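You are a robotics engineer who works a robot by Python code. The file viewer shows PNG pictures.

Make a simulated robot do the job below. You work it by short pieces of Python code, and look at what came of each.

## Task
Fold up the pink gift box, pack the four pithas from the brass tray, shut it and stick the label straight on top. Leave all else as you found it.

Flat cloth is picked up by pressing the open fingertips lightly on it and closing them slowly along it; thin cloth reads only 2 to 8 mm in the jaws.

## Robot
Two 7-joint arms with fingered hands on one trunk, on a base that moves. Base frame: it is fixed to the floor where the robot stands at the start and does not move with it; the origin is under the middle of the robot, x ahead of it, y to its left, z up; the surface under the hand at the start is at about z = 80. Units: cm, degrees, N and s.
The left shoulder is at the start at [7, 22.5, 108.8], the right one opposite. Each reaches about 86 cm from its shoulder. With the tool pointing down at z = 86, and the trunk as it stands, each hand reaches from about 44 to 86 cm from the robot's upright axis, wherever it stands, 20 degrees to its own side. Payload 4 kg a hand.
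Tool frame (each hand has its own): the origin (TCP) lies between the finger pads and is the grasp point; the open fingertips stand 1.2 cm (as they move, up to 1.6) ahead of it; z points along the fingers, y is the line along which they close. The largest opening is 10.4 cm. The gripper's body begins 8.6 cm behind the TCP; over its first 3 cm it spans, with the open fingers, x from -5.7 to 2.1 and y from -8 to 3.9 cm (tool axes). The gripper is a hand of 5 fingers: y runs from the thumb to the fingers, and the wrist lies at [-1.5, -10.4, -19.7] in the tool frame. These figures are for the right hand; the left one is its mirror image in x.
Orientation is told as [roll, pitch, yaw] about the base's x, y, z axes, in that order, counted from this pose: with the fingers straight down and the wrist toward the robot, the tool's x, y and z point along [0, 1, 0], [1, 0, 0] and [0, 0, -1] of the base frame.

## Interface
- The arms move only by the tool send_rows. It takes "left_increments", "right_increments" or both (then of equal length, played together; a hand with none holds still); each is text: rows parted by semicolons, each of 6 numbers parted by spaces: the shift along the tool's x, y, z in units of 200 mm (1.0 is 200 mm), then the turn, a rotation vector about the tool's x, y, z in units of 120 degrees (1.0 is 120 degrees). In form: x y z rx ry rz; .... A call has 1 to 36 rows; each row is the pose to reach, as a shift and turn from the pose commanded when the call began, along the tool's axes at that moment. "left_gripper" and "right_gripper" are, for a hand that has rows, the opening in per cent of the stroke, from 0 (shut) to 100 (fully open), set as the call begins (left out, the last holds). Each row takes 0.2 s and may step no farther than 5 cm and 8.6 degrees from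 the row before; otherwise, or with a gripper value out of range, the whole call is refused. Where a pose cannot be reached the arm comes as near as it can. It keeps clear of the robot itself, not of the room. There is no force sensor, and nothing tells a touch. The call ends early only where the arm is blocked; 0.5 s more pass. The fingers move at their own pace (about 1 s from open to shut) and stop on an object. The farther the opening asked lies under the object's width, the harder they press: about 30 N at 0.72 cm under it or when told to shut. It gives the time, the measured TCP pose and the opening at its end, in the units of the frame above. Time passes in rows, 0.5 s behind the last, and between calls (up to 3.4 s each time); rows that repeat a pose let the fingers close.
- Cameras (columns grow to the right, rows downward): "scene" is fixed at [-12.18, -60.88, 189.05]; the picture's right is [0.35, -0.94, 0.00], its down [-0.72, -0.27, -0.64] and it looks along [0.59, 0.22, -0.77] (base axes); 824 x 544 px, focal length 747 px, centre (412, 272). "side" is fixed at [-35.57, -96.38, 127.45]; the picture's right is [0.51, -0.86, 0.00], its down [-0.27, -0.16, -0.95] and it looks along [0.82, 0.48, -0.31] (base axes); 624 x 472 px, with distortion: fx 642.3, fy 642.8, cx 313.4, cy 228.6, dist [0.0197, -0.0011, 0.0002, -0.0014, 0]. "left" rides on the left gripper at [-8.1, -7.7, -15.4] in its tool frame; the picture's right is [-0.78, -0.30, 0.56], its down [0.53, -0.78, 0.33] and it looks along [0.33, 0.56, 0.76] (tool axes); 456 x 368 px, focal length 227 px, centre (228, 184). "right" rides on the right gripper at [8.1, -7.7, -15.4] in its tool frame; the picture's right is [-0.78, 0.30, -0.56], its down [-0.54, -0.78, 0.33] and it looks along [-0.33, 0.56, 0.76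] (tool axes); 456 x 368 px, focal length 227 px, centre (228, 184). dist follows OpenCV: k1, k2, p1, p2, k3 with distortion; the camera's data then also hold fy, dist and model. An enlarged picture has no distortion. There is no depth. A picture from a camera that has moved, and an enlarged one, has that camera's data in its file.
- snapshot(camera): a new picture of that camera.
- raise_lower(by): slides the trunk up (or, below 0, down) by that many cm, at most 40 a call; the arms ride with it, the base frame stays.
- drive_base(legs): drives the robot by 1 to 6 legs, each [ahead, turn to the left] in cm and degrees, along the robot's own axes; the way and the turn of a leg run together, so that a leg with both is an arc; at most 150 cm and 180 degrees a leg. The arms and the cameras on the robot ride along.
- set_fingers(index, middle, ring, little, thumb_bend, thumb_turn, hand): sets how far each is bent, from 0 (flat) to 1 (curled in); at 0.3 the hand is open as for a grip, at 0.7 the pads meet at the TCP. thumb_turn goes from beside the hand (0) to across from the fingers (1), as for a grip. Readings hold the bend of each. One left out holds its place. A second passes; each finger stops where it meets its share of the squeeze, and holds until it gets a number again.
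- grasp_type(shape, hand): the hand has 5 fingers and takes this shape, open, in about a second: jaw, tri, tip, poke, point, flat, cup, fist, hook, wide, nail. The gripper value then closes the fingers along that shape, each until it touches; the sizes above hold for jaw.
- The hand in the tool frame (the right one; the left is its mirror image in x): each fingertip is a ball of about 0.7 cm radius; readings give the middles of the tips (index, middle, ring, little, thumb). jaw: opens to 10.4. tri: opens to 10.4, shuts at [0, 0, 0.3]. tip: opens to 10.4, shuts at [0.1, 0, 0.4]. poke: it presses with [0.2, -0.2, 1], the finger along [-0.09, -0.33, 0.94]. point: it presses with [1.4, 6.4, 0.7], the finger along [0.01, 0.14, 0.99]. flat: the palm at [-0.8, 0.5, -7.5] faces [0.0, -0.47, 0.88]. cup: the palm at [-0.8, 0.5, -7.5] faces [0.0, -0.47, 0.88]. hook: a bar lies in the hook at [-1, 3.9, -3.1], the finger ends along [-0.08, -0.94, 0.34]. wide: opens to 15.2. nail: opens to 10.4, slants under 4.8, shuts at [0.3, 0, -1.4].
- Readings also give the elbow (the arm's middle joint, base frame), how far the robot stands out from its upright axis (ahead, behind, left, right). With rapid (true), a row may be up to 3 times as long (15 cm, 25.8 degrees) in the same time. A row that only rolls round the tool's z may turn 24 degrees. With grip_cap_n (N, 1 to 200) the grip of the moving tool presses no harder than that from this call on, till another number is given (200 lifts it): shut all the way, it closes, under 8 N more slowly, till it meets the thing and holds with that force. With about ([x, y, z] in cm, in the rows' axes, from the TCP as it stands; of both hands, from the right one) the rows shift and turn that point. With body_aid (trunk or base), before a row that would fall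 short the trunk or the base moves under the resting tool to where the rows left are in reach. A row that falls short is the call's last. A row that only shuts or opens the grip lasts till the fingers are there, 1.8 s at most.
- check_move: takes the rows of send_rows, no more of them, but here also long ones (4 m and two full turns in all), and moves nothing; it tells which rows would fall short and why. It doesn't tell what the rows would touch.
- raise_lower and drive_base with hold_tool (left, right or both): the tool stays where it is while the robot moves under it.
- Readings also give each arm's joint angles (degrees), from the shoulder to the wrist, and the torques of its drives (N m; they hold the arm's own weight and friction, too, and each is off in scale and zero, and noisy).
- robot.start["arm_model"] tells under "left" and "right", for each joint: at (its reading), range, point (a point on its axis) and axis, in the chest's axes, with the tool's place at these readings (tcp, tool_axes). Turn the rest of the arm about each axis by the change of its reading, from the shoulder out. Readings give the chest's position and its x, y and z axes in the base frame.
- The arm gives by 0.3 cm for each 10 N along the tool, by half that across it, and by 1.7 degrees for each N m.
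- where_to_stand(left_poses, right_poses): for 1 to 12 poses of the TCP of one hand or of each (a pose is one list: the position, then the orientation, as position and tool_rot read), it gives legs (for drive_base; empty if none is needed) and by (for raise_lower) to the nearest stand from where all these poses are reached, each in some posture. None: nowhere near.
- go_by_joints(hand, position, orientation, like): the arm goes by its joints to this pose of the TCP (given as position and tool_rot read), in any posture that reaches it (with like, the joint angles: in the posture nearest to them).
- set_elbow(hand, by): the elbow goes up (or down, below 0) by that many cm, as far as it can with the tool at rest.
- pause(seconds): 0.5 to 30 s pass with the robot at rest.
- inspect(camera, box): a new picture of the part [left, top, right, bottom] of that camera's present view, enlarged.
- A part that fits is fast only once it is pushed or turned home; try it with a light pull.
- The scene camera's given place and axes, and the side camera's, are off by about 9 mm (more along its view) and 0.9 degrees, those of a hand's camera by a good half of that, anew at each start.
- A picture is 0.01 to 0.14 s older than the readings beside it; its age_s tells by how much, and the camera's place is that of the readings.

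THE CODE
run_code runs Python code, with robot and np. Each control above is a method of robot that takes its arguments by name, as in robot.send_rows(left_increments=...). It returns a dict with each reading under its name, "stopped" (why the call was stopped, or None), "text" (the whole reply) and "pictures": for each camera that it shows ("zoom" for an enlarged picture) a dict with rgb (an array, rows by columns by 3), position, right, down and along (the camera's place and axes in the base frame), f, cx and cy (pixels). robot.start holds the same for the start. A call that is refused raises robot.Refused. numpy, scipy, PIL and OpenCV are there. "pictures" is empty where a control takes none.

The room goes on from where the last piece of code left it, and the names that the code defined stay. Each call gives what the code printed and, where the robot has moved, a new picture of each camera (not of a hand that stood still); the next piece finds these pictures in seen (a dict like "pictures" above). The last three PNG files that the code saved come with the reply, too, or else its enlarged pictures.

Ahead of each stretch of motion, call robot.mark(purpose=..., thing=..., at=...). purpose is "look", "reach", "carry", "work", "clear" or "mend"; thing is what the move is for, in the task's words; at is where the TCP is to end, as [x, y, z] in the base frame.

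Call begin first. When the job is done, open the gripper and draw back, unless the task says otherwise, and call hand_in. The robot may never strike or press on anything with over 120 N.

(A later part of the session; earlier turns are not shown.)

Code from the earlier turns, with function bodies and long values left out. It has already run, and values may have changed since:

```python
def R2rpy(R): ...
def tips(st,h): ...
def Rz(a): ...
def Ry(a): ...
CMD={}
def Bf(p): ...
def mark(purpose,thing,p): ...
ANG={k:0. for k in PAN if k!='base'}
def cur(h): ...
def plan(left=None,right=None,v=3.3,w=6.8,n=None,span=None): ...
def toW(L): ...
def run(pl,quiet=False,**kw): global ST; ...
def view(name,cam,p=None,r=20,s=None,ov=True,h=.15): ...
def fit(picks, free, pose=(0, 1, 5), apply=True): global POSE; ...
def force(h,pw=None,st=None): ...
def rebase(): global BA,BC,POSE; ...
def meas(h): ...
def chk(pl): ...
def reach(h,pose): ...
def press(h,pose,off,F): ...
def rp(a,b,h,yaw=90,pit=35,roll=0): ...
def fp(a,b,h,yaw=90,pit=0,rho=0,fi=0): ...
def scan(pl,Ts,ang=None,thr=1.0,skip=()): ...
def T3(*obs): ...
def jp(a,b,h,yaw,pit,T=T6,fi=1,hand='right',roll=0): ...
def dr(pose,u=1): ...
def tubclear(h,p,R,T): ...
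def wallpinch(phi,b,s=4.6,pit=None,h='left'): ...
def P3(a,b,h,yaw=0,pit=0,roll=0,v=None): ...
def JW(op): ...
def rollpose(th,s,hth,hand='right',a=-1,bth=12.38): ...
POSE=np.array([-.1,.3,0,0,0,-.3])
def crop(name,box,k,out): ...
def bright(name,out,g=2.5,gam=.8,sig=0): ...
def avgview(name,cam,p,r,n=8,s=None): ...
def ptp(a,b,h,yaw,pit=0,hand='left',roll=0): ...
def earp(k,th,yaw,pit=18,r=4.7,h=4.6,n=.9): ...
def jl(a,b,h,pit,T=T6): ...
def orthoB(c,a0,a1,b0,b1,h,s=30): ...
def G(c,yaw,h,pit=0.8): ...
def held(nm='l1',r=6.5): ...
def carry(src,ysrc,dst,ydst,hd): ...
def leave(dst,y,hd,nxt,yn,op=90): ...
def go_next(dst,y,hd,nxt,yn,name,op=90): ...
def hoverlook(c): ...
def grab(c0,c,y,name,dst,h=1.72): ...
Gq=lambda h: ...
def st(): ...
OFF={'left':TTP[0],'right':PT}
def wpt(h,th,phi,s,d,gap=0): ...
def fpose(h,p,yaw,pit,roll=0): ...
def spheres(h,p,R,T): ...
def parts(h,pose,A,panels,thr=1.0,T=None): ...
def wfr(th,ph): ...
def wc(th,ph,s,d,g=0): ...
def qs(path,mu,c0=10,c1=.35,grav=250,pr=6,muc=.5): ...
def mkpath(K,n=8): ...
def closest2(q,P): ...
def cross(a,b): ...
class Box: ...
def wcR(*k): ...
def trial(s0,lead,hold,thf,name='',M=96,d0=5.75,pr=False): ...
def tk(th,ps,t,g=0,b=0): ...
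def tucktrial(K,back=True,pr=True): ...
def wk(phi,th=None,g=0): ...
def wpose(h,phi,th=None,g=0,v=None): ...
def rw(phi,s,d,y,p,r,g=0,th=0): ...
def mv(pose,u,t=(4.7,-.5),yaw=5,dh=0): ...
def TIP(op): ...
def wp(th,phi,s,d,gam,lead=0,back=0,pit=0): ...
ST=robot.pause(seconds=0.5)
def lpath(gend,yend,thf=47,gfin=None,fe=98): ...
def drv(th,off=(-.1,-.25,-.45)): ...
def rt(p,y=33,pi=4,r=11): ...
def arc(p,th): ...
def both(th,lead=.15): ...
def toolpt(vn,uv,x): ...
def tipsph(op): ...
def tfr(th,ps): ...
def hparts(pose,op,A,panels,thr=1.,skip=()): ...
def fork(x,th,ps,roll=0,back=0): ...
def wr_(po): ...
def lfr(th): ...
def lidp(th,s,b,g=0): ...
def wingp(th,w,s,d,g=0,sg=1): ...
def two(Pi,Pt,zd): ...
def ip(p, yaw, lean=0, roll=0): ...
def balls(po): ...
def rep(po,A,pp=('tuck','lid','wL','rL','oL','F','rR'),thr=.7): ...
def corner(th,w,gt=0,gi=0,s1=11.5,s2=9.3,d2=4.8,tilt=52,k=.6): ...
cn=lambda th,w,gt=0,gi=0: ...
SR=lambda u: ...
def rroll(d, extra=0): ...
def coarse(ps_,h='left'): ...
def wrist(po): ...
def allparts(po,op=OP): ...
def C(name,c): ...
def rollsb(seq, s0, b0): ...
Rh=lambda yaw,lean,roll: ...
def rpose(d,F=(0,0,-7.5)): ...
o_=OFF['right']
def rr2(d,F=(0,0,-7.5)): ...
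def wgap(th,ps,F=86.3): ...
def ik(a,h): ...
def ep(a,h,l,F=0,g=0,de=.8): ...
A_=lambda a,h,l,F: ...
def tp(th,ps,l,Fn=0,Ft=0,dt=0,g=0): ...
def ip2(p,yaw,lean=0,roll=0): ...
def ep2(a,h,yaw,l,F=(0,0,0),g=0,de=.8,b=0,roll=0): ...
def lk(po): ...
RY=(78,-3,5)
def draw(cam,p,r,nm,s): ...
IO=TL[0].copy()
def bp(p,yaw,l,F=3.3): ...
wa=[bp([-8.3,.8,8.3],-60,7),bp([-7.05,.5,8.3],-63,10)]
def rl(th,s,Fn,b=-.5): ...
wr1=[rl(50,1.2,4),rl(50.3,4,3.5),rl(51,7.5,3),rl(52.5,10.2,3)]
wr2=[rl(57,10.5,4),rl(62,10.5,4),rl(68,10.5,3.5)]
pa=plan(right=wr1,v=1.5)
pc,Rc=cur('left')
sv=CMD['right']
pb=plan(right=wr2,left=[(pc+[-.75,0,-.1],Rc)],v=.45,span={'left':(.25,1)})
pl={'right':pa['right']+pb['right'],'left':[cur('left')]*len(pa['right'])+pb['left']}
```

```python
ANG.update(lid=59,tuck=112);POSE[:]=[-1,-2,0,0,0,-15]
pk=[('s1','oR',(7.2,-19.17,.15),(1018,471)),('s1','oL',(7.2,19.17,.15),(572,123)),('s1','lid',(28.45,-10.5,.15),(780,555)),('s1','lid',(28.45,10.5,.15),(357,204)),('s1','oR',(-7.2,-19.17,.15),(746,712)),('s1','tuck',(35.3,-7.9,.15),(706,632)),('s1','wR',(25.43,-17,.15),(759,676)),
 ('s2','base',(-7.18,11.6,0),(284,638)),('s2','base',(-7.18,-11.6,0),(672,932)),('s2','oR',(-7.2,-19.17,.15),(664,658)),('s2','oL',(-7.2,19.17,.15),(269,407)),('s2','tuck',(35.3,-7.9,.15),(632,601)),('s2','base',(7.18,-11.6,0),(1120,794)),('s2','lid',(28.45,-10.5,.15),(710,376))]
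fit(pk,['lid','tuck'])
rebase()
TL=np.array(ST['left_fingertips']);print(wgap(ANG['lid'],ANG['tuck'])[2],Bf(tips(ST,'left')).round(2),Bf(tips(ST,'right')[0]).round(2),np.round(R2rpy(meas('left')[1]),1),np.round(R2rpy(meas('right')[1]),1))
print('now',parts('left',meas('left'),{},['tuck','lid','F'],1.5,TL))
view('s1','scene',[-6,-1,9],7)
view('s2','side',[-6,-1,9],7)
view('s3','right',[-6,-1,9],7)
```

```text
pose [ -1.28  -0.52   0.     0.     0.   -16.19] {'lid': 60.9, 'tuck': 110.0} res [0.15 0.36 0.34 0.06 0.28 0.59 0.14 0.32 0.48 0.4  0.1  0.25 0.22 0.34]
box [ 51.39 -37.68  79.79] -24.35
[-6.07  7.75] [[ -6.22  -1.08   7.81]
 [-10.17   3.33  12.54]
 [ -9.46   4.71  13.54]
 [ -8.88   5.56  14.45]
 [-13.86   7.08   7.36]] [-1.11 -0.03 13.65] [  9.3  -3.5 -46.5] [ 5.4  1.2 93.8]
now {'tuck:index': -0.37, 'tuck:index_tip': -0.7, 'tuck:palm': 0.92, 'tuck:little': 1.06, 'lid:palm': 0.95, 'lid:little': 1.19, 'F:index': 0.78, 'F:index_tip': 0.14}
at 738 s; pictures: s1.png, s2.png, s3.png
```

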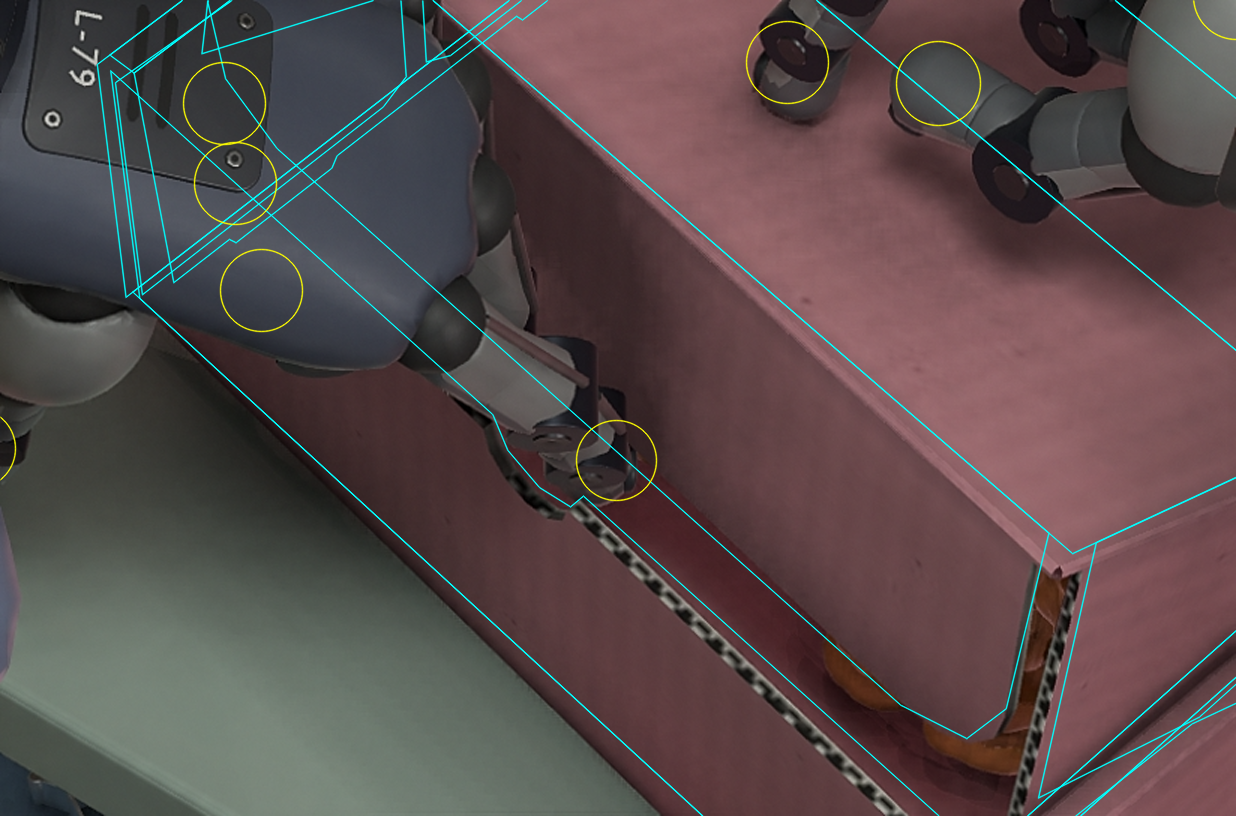

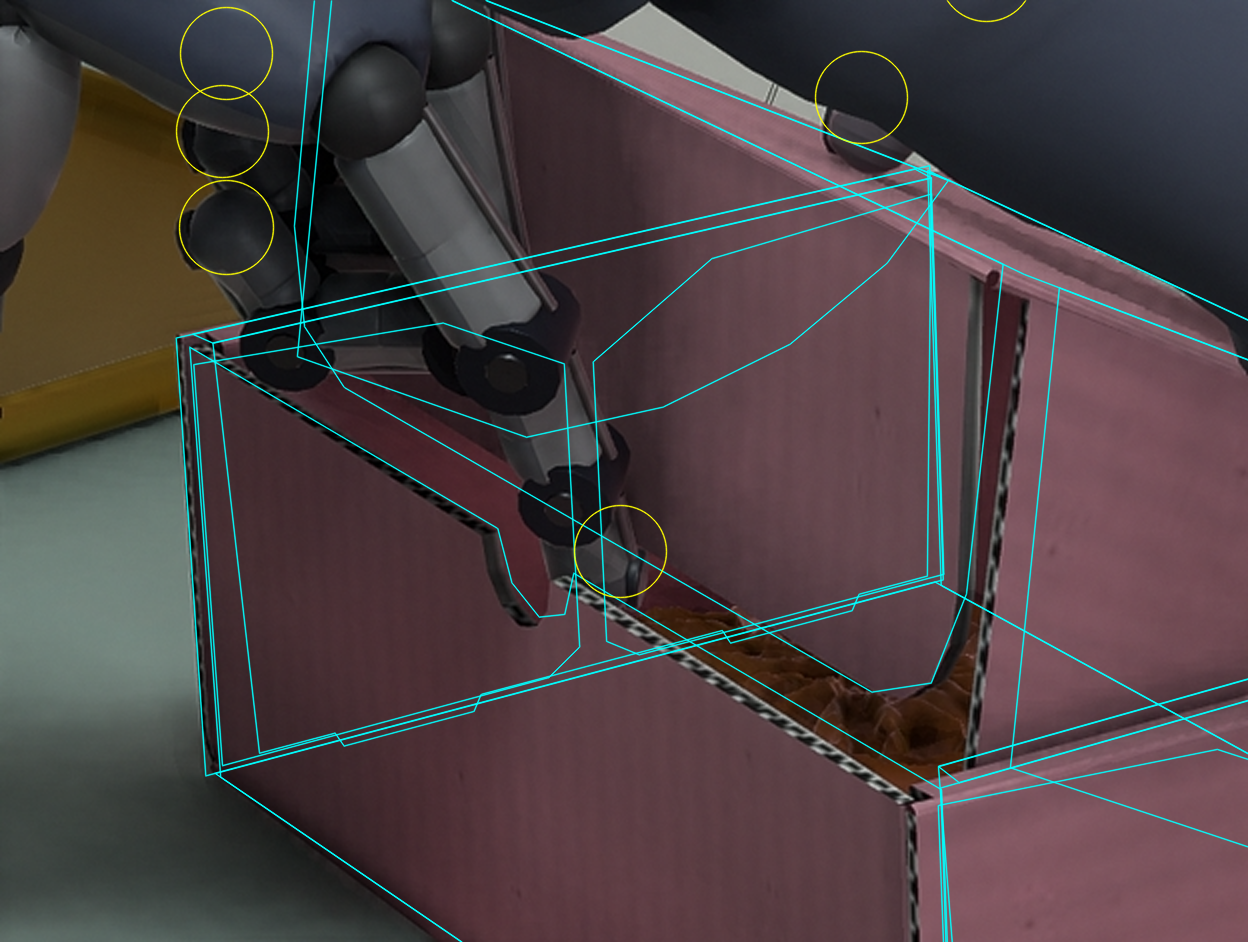

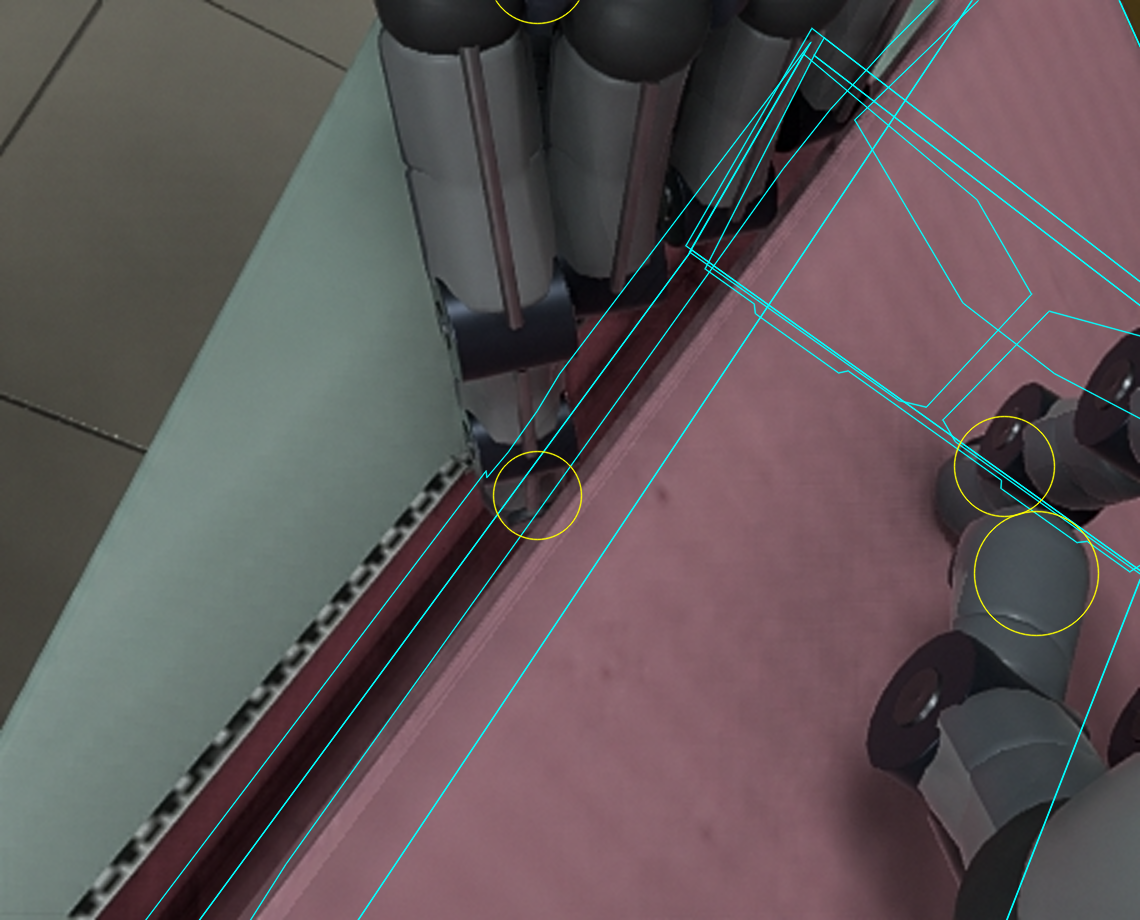

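```python
ST=robot.pause(seconds=.5)
print(force('right')[0],force('left')[0])
pm,Rm=meas('left');pc,Rc=cur('left');TLb=Bf(tips(ST,'left')[0]);io=np.array(ST['left_fingertips'][0]);print(TLb.round(2),io,(pc+Rc@io).round(2),Bf(tips(ST,'right')[0]).round(2))
def piv(u):
    Q=Rz(-3)@Ry(11*u)@Rz(3)@Rz(14*u);R=Q@Rc;return (pc+Rc@io+np.array([.15,0,-1.35])*min(1,u*1.25)-R@io,R)
wa=[piv(.4),piv(.8),piv(1)]
print(np.round(R2rpy(wa[-1][1]),1),reach('left',wa[-1]),lk(cur('left')),lk(wa[-1]))
pl=plan(left=wa,v=.6,w=3.2)
if chk(pl):
    mark('mend','tuck flap of the gift box lid',wa[-1][0])
    run(pl)
    print(force('right'),force('left'),np.round(ST['left_fingertips'][0],2))
    view('s1','scene',[-3,0,9],15,ov=False)
    view('s2','side',[-5,-1,8],11,ov=False)
    view('s3','right',[-4,-3,9],12,ov=False)
```

```text
[ -3.6  -8.1 -14.4] [ 5.  -0.5 13.1]
[-6.39 -0.81  7.85] [-0.1   4.82  0.3 ] [-6.31 -0.89  8.46] [-1.16 -0.32 13.34]
[  4.1   4.8 -32.7] 27.5 14.1 3.0
7 rows: ok
t 743.6 stopped None
left B [-10.22   1.74   7.71] rpy [  4.1   4.8 -32.8] err [-0.09 -0.01 -0.1 ] [ 0.1  0.  -0.1] open 9.06 tip [0.37, 0.93, 0.95, 0.96, 0.34, 0.98]
   tips [[-6.09, -0.86, 6.71], [-9.87, 2.2, 12.45], [-9.24, 3.66, 13.54], [-8.7, 4.56, 14.12], [-15.26, 4.97, 8.16]]
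   q [10.2, 7.8, -32.0, 136.6, -161.4, 107.4, 172.5] tau [9.03, -3.13, 1.78, 5.23, -0.62, -1.72, 0.03]
right B [ 0.72 -6.56 12.92] rpy [ 5.3  2.7 93.8] err [-0.03  0.1   0.48] [ 0.9  0.2 -0.8] open 9.59 point [0.31, 1.0, 1.0, 1.0, 0.98, 0.87]
   tips [[-1.02, -0.66, 12.67], [2.18, -6.86, 18.61], [3.81, -7.12, 19.04], [5.04, -6.95, 19.28], [-1.04, -3.44, 15.67]]
   q [43.7, 32.6, -40.7, 115.2, 73.9, -88.3, -12.6] tau [9.0, 4.72, 1.64, 1.48, 0.61, -0.9, -0.47]
(array([-3.1, -4.4, -7.5]), array([ 0.56,  0.54, -0.1 , -0.39,  0.24,  0.05, -0.4 ])) (array([3.7, 0.9, 5. ]), array([ 0.04, -0.99, -0.44,  0.07, -0.11,  0.03,  0.08])) [0.01 4.95 0.59]
at 749 s; pictures: scene, right, left, side, s1.png, s2.png, s3.png
```

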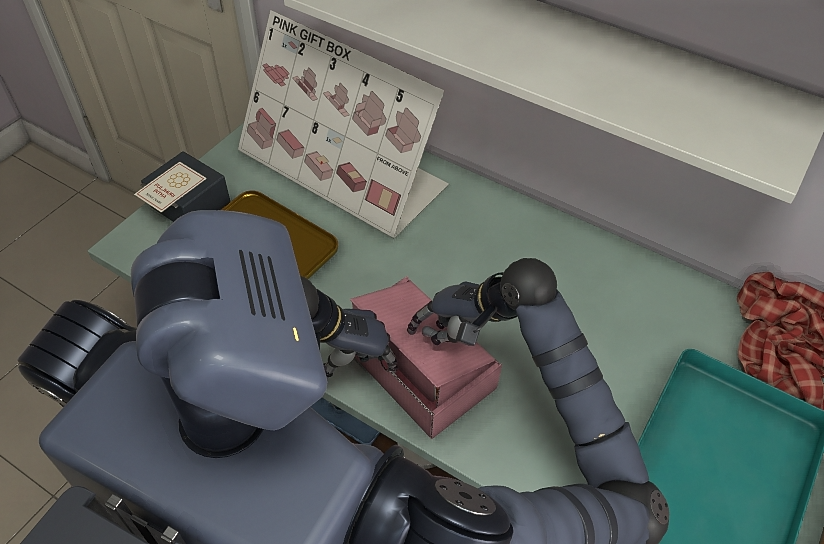

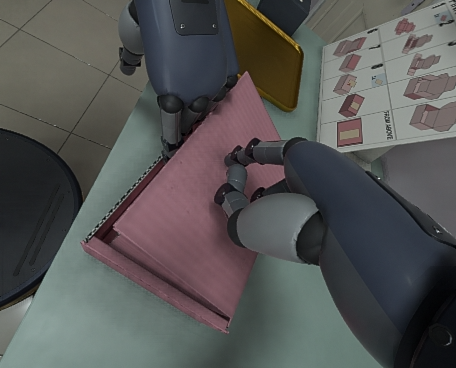

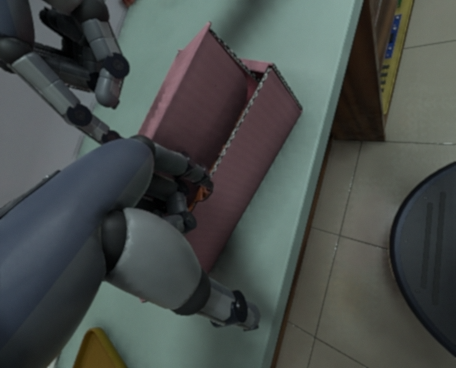

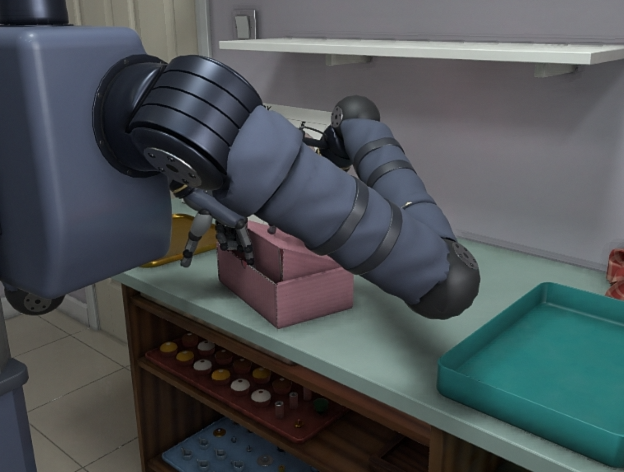

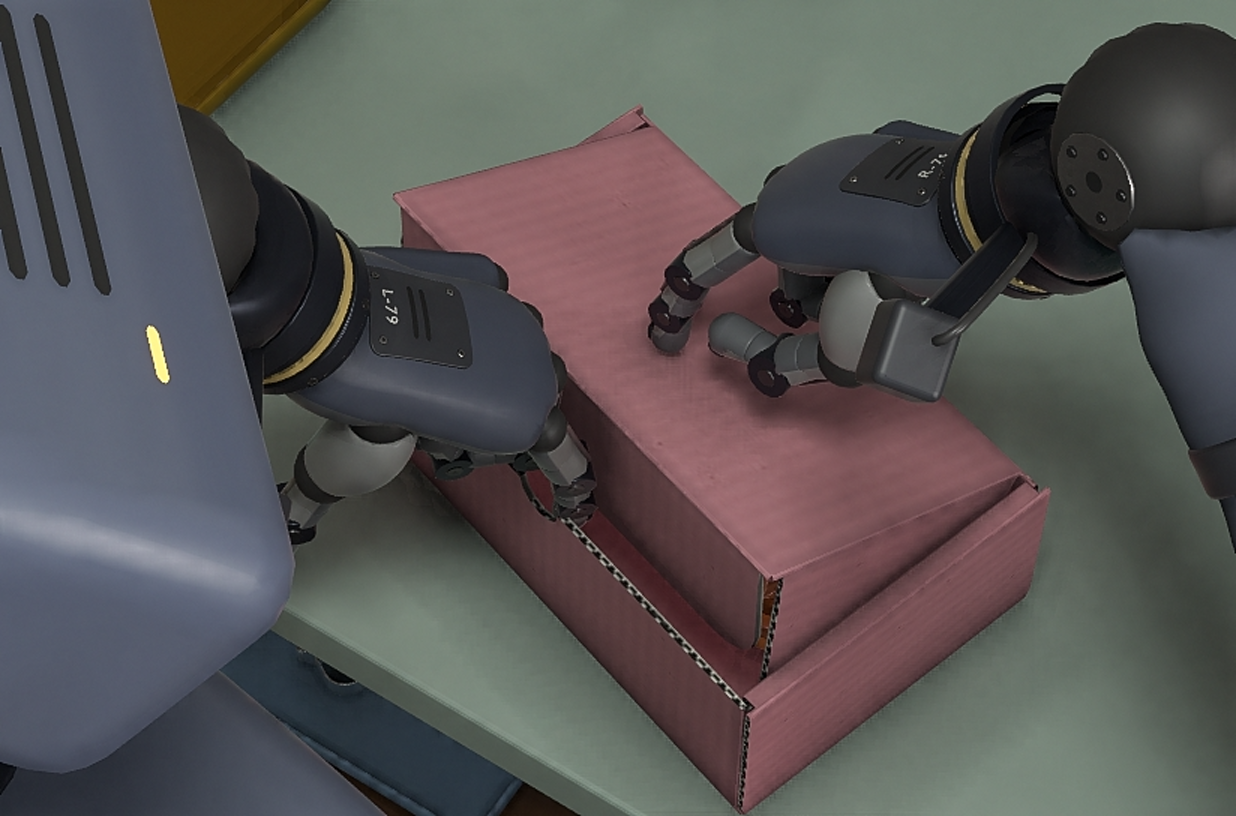

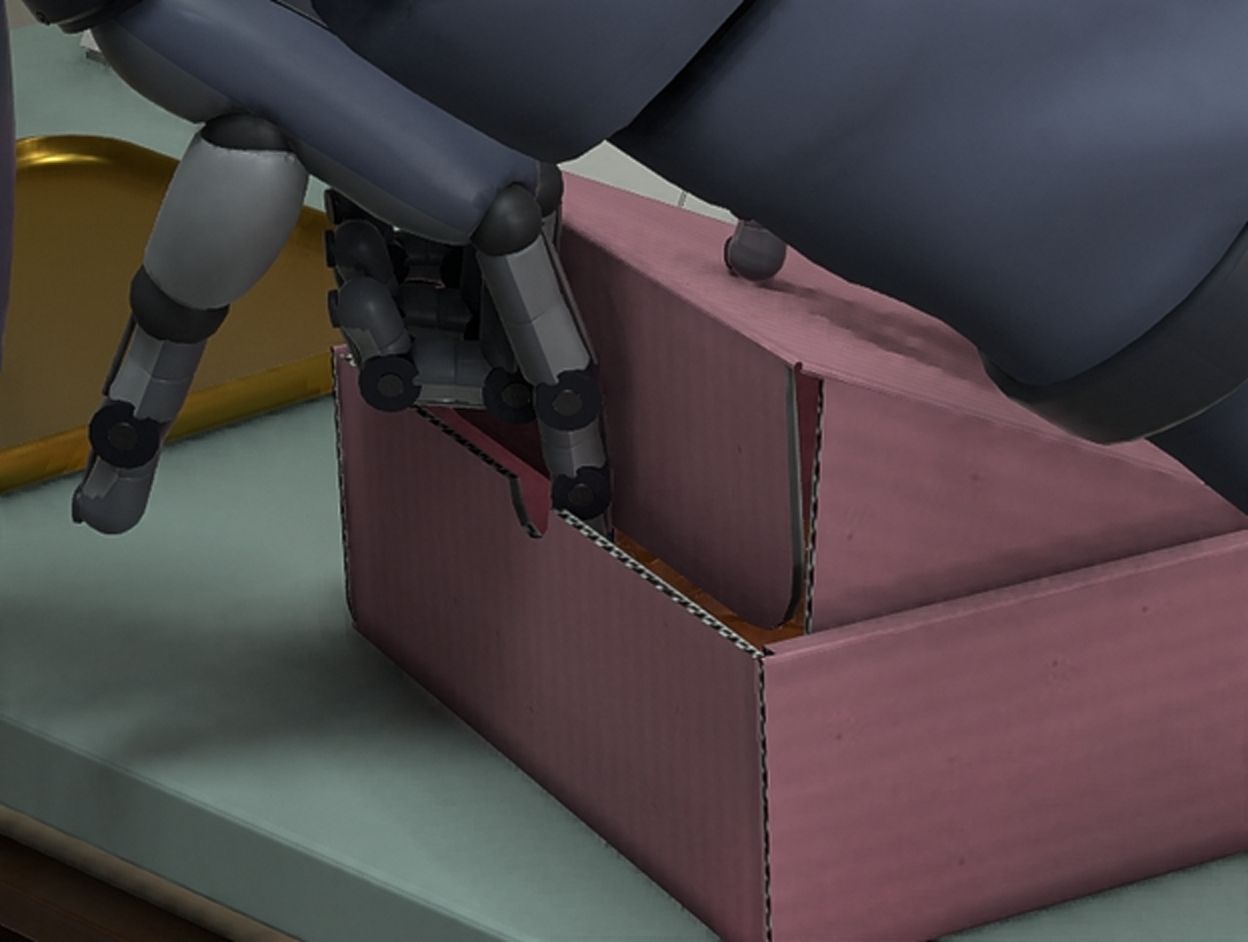

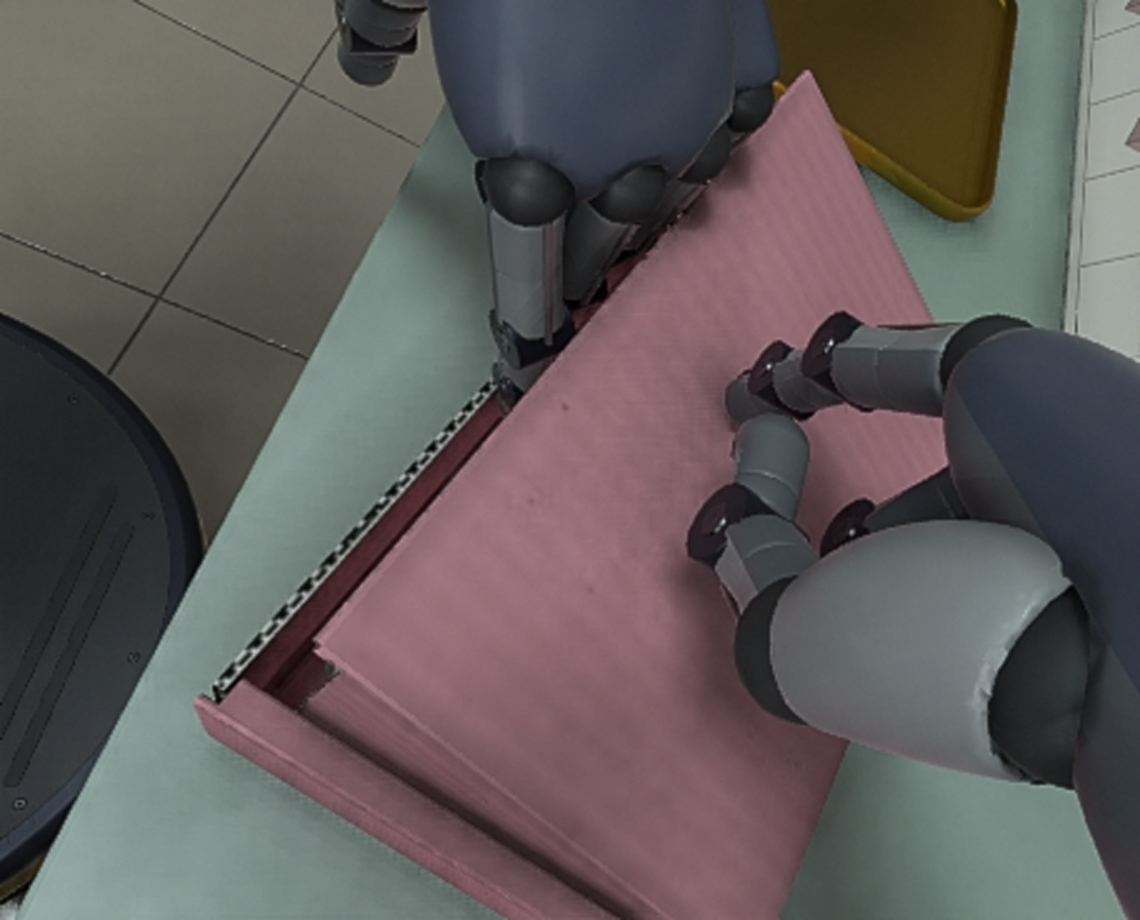

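```python
ANG.update(lid=65,tuck=114)
pk=[('s1','oR',(7.2,-19.17,.15),(1047,491)),('s1','oL',(7.2,19.17,.15),(638,109)),('s1','lid',(28.45,-10.5,.15),(774,579)),('s1','lid',(28.45,10.5,.15),(396,196)),('s1','oR',(-7.2,-19.17,.15),(746,712)),('s1','base',(-7.18,-11.6,0),(742,813)),('s1','tuck',(35.3,-7.9,.15),(715,631)),('s1','base',(7.18,-11.6,0),(1029,595)),
 ('s2','base',(-7.18,11.6,0),(355,624)),('s2','oR',(-7.2,-19.17,.15),(763,658)),('s2','oL',(-7.2,19.17,.15),(335,349)),('s2','lid',(28.45,-10.5,.15),(803,367)),('s2','tuck',(35.3,-7.9,.15),(742,616)),
 ('s3','oR',(-7.2,-19.17,.15),(198,701)),('s3','lid',(28.45,-10.5,.15),(319,648)),('s3','lid',(28.45,10.5,.15),(807,73))]
fit(pk,['lid','tuck'])
rebase()
ST=robot.pause(seconds=.5)
TL=np.array(ST['left_fingertips']);print(wgap(ANG['lid'],ANG['tuck'])[2],Bf(tips(ST,'left')[0]).round(2),Bf(tips(ST,'right')[0]).round(2),np.round(R2rpy(meas('left')[1]),1),np.round(R2rpy(meas('right')[1]),1),force('left')[0],force('right')[0])
print('now',parts('left',meas('left'),{},['tuck','lid','F'],1.5,TL))
view('s1','scene',[-4,-1,8],13)
view('s2','side',[-6,-1,9],8)
view('s3','left',[-6,-3,8],8)
```

```text
pose [ 0.09 -0.67  0.    0.    0.   -4.29] {'lid': 64.9, 'tuck': 113.0} res [0.17 0.11 0.04 0.06 0.1  0.19 0.1  0.15 0.28 0.05 0.04 0.09 0.32 0.33
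 0.15 0.5 ]
box [ 51.2  -38.33  79.79] -28.64
[-5.67  6.81] [-6.08 -0.59  6.85] [-1.3   0.03 12.45] [  4.    4.4 -28.2] [ 5.2  3.4 98.4] [0.2 0.7 2.6] [-1.  -1.1 -3.5]
now {'tuck:index': -0.53, 'tuck:index_tip': -0.43, 'tuck:palm': 0.86, 'tuck:middle': 0.85, 'tuck:ring': 0.56, 'tuck:little': 0.59, 'lid:index': 1.05, 'lid:palm': 0.77, 'lid:middle': 0.99, 'lid:ring': 0.69, 'lid:little': 0.67, 'F:index': 0.27, 'F:index_tip': 0.12}
at 754 s; pictures: scene, left, side, s1.png, s2.png, s3.png
```

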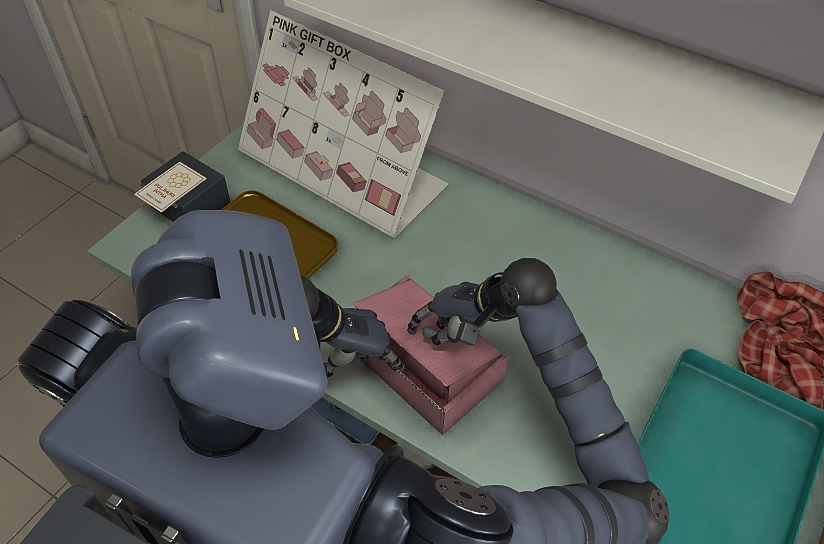

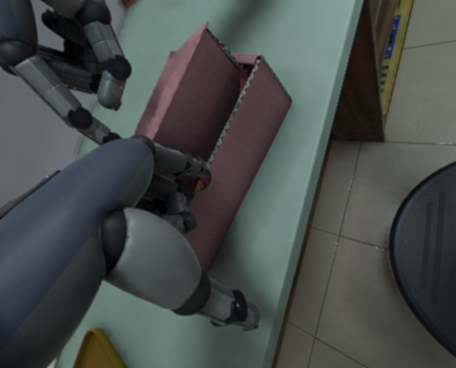

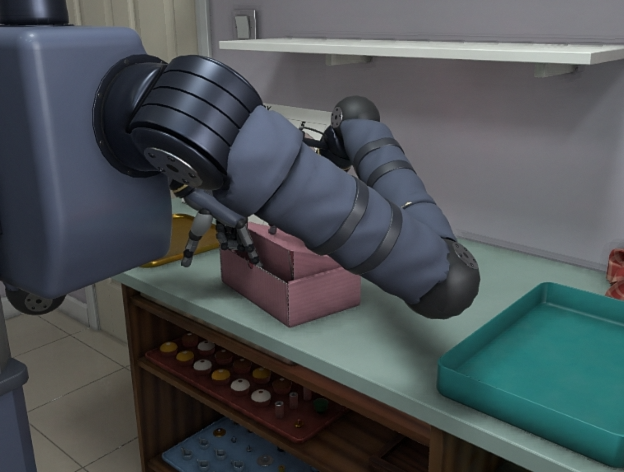

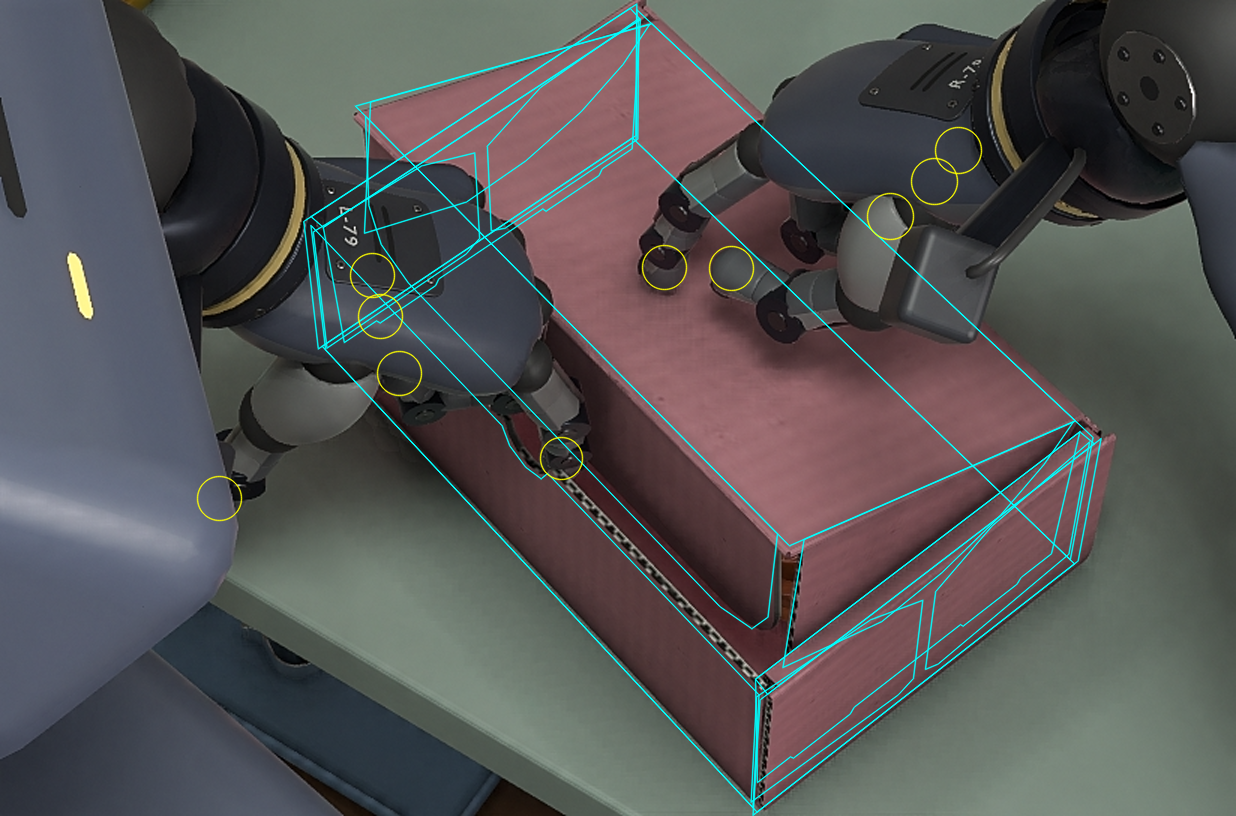

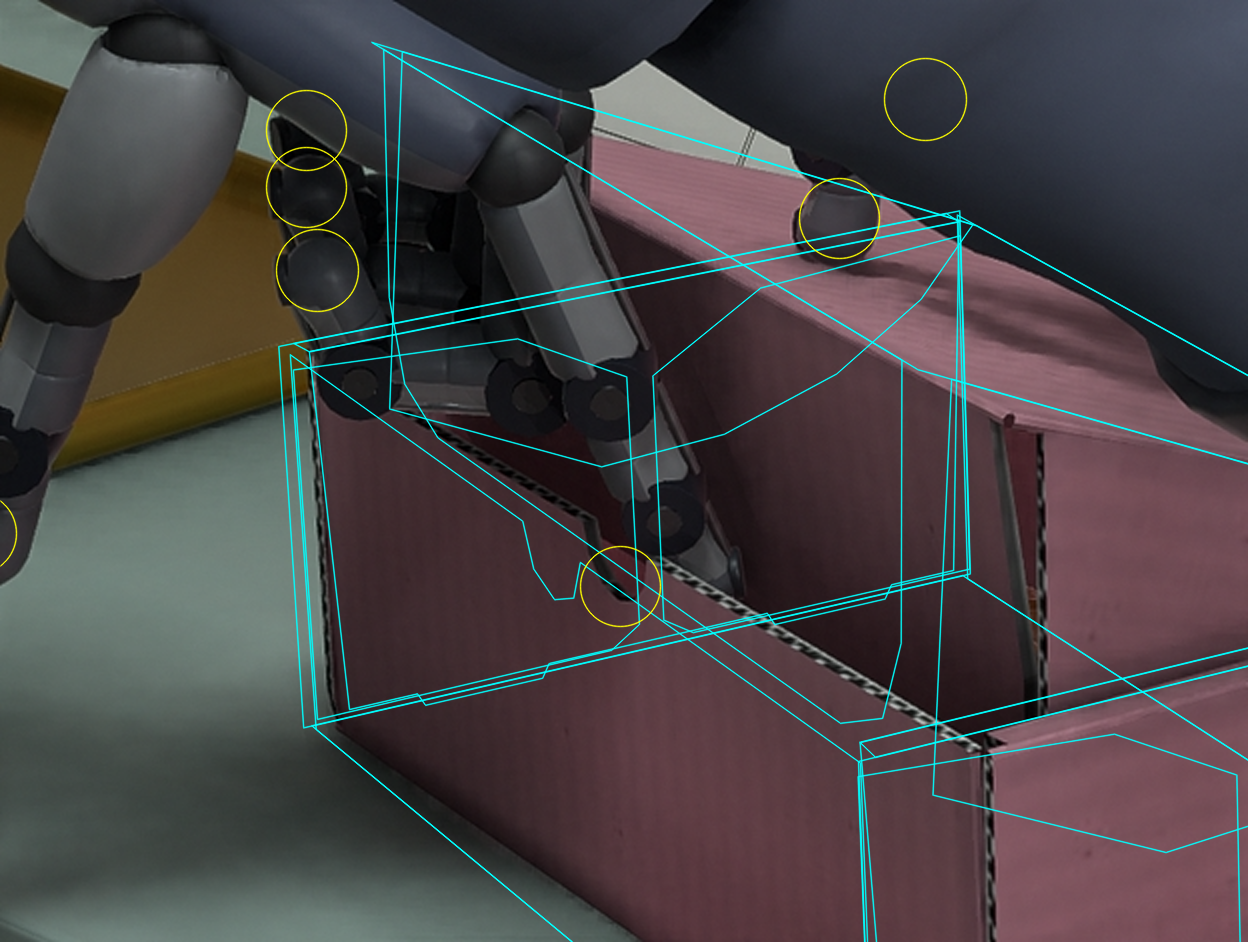

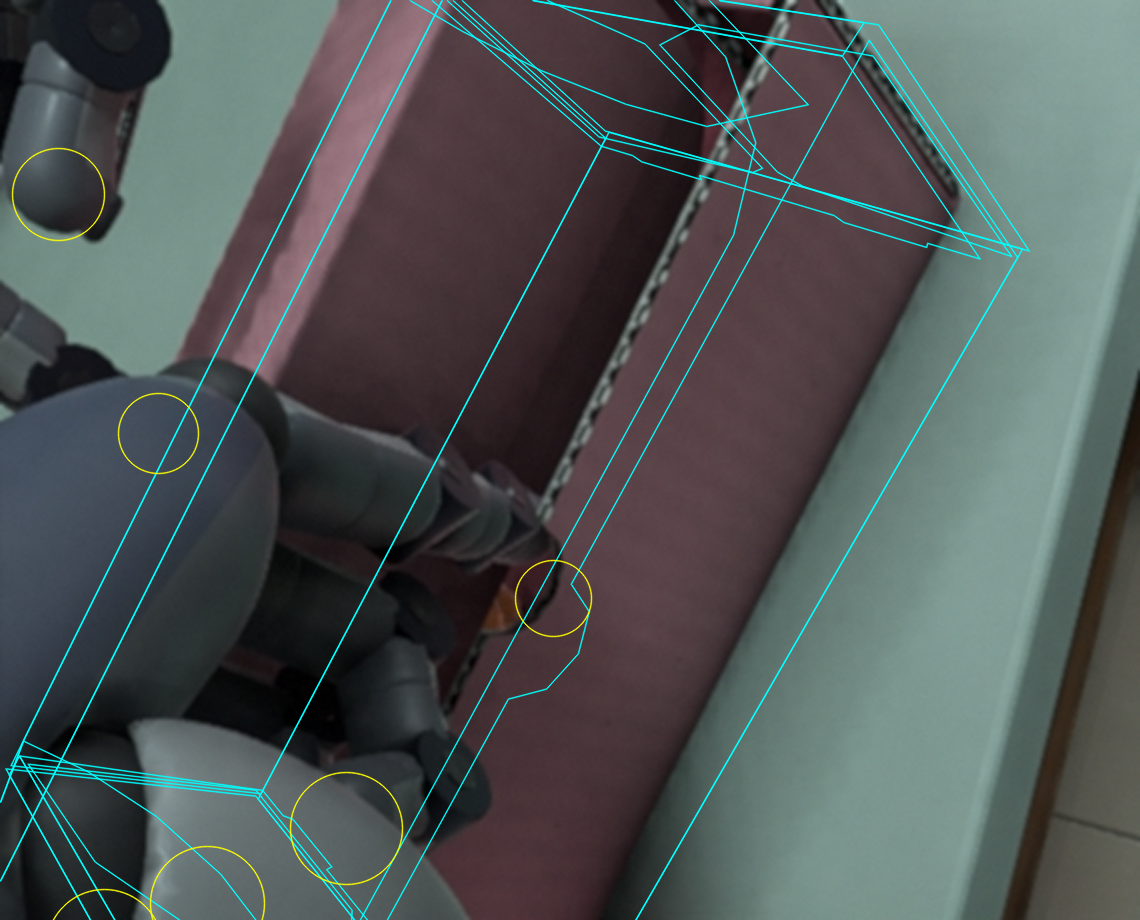

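```python
ST=robot.pause(seconds=.5)
print(ST['text'][:2500])
```

```text
time_s: 755.0
left_position: [42.87, -31.9, 87.61]
left_tool_rot: [4.1, 4.7, -57.2]
left_opening: 9.85
left_shape: tip
left_bend: [0.28, 0.93, 0.95, 0.96, 0.34, 0.97]
left_fingertips: [[-0.03, 6.16, 0.15], [0.91, -0.35, -4.67], [2.48, -0.81, -5.57], [3.64, -0.79, -6.12], [0.07, -5.94, 0.13]]
left_joint angles: [10.5, 7.5, -31.9, 136.6, -161.2, 107.6, 172.5]
left_joint torques: [7.2, -2.71, 0.93, 4.32, -0.18, -0.84, -0.05]
left_elbow: [24.34, -8.2, 85.74]
right_position: [49.28, -43.97, 92.39]
right_tool_rot: [5.3, 3.6, 70.0]
right_opening: 9.59
right_shape: point
right_bend: [0.28, 1.0, 1.0, 1.0, 0.98, 0.87]
right_fingertips: [[1.45, 6.32, -0.17], [-0.91, -0.66, -5.77], [-2.48, -1.04, -6.33], [-3.69, -0.97, -6.69], [1.81, 3.1, -2.74]]
right_joint angles: [43.8, 32.4, -41.3, 115.0, 73.6, -88.8, -12.8]
right_joint torques: [11.61, 3.18, 4.04, 1.64, 0.47, 0.36, -0.19]
right_elbow: [30.83, -74.26, 98.2]
trunk travel left (down, up): [-67.1, 26.9]
robot x, y, heading: [7.18, -32.26, -6.0]
stands out: [50.6, 27.0, 33.1, 46.8]
chest position: [7.15, -32.37, 117.54]
chest axes: [[0.9946, -0.1035, 0.0], [0.1035, 0.9946, 0.0], [0.0, 0.0, 1.0]]
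at 755 s; pictures: scene, right, side
```

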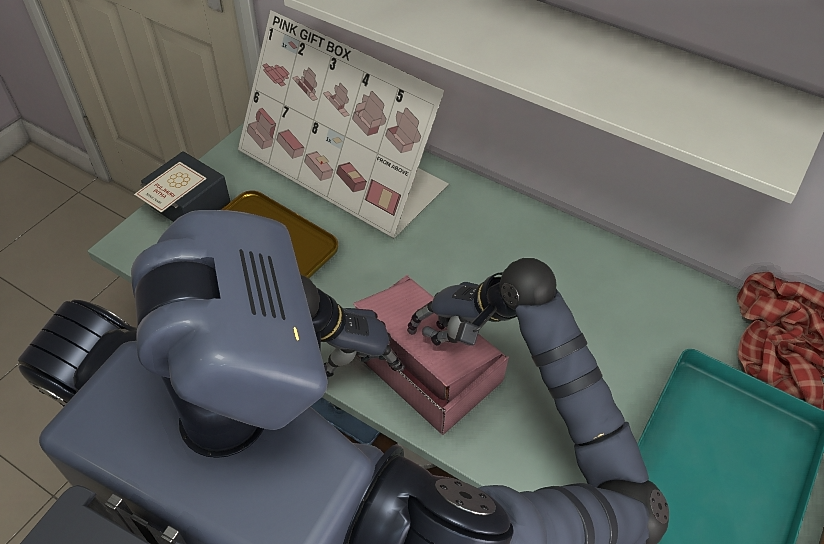

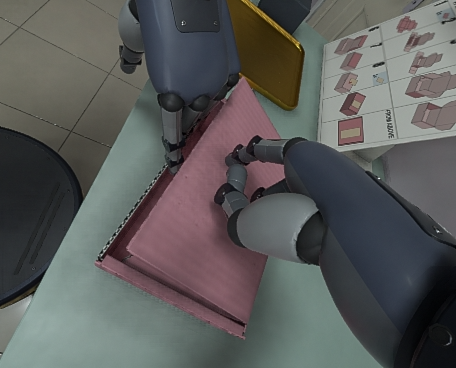

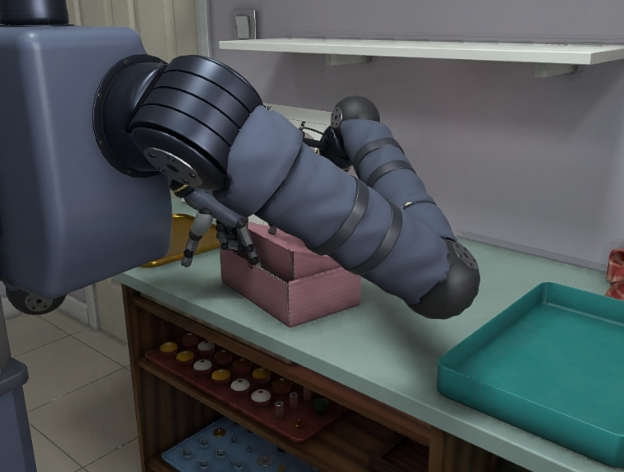

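```python
view('s','scene',[0,0,6],r=16,ov=False)
view('d','side',[-3,-2,6],r=13,ov=False)
view('r','right',[-4,-3,7],r=13,ov=False)
print(Bf(tips(ST,'left')[0]),Bf(tips(ST,'right')[0]),force('left'),force('right'))
```

```text
[-5.01834673 -1.29493282  7.1686082 ] [-1.34194862  0.17064384 12.51037629] (array([0.3, 0.5, 1.5]), array([ 0.18, -1.26, -0.42,  0.02, -0.06,  0.03, -0.02])) (array([-1. , -1. , -1.6]), array([ 0.26,  0.5 ,  0.13, -0.88,  0.16,  0.03, -0.15]))
at 755 s; pictures: s.png, d.png, r.png
```

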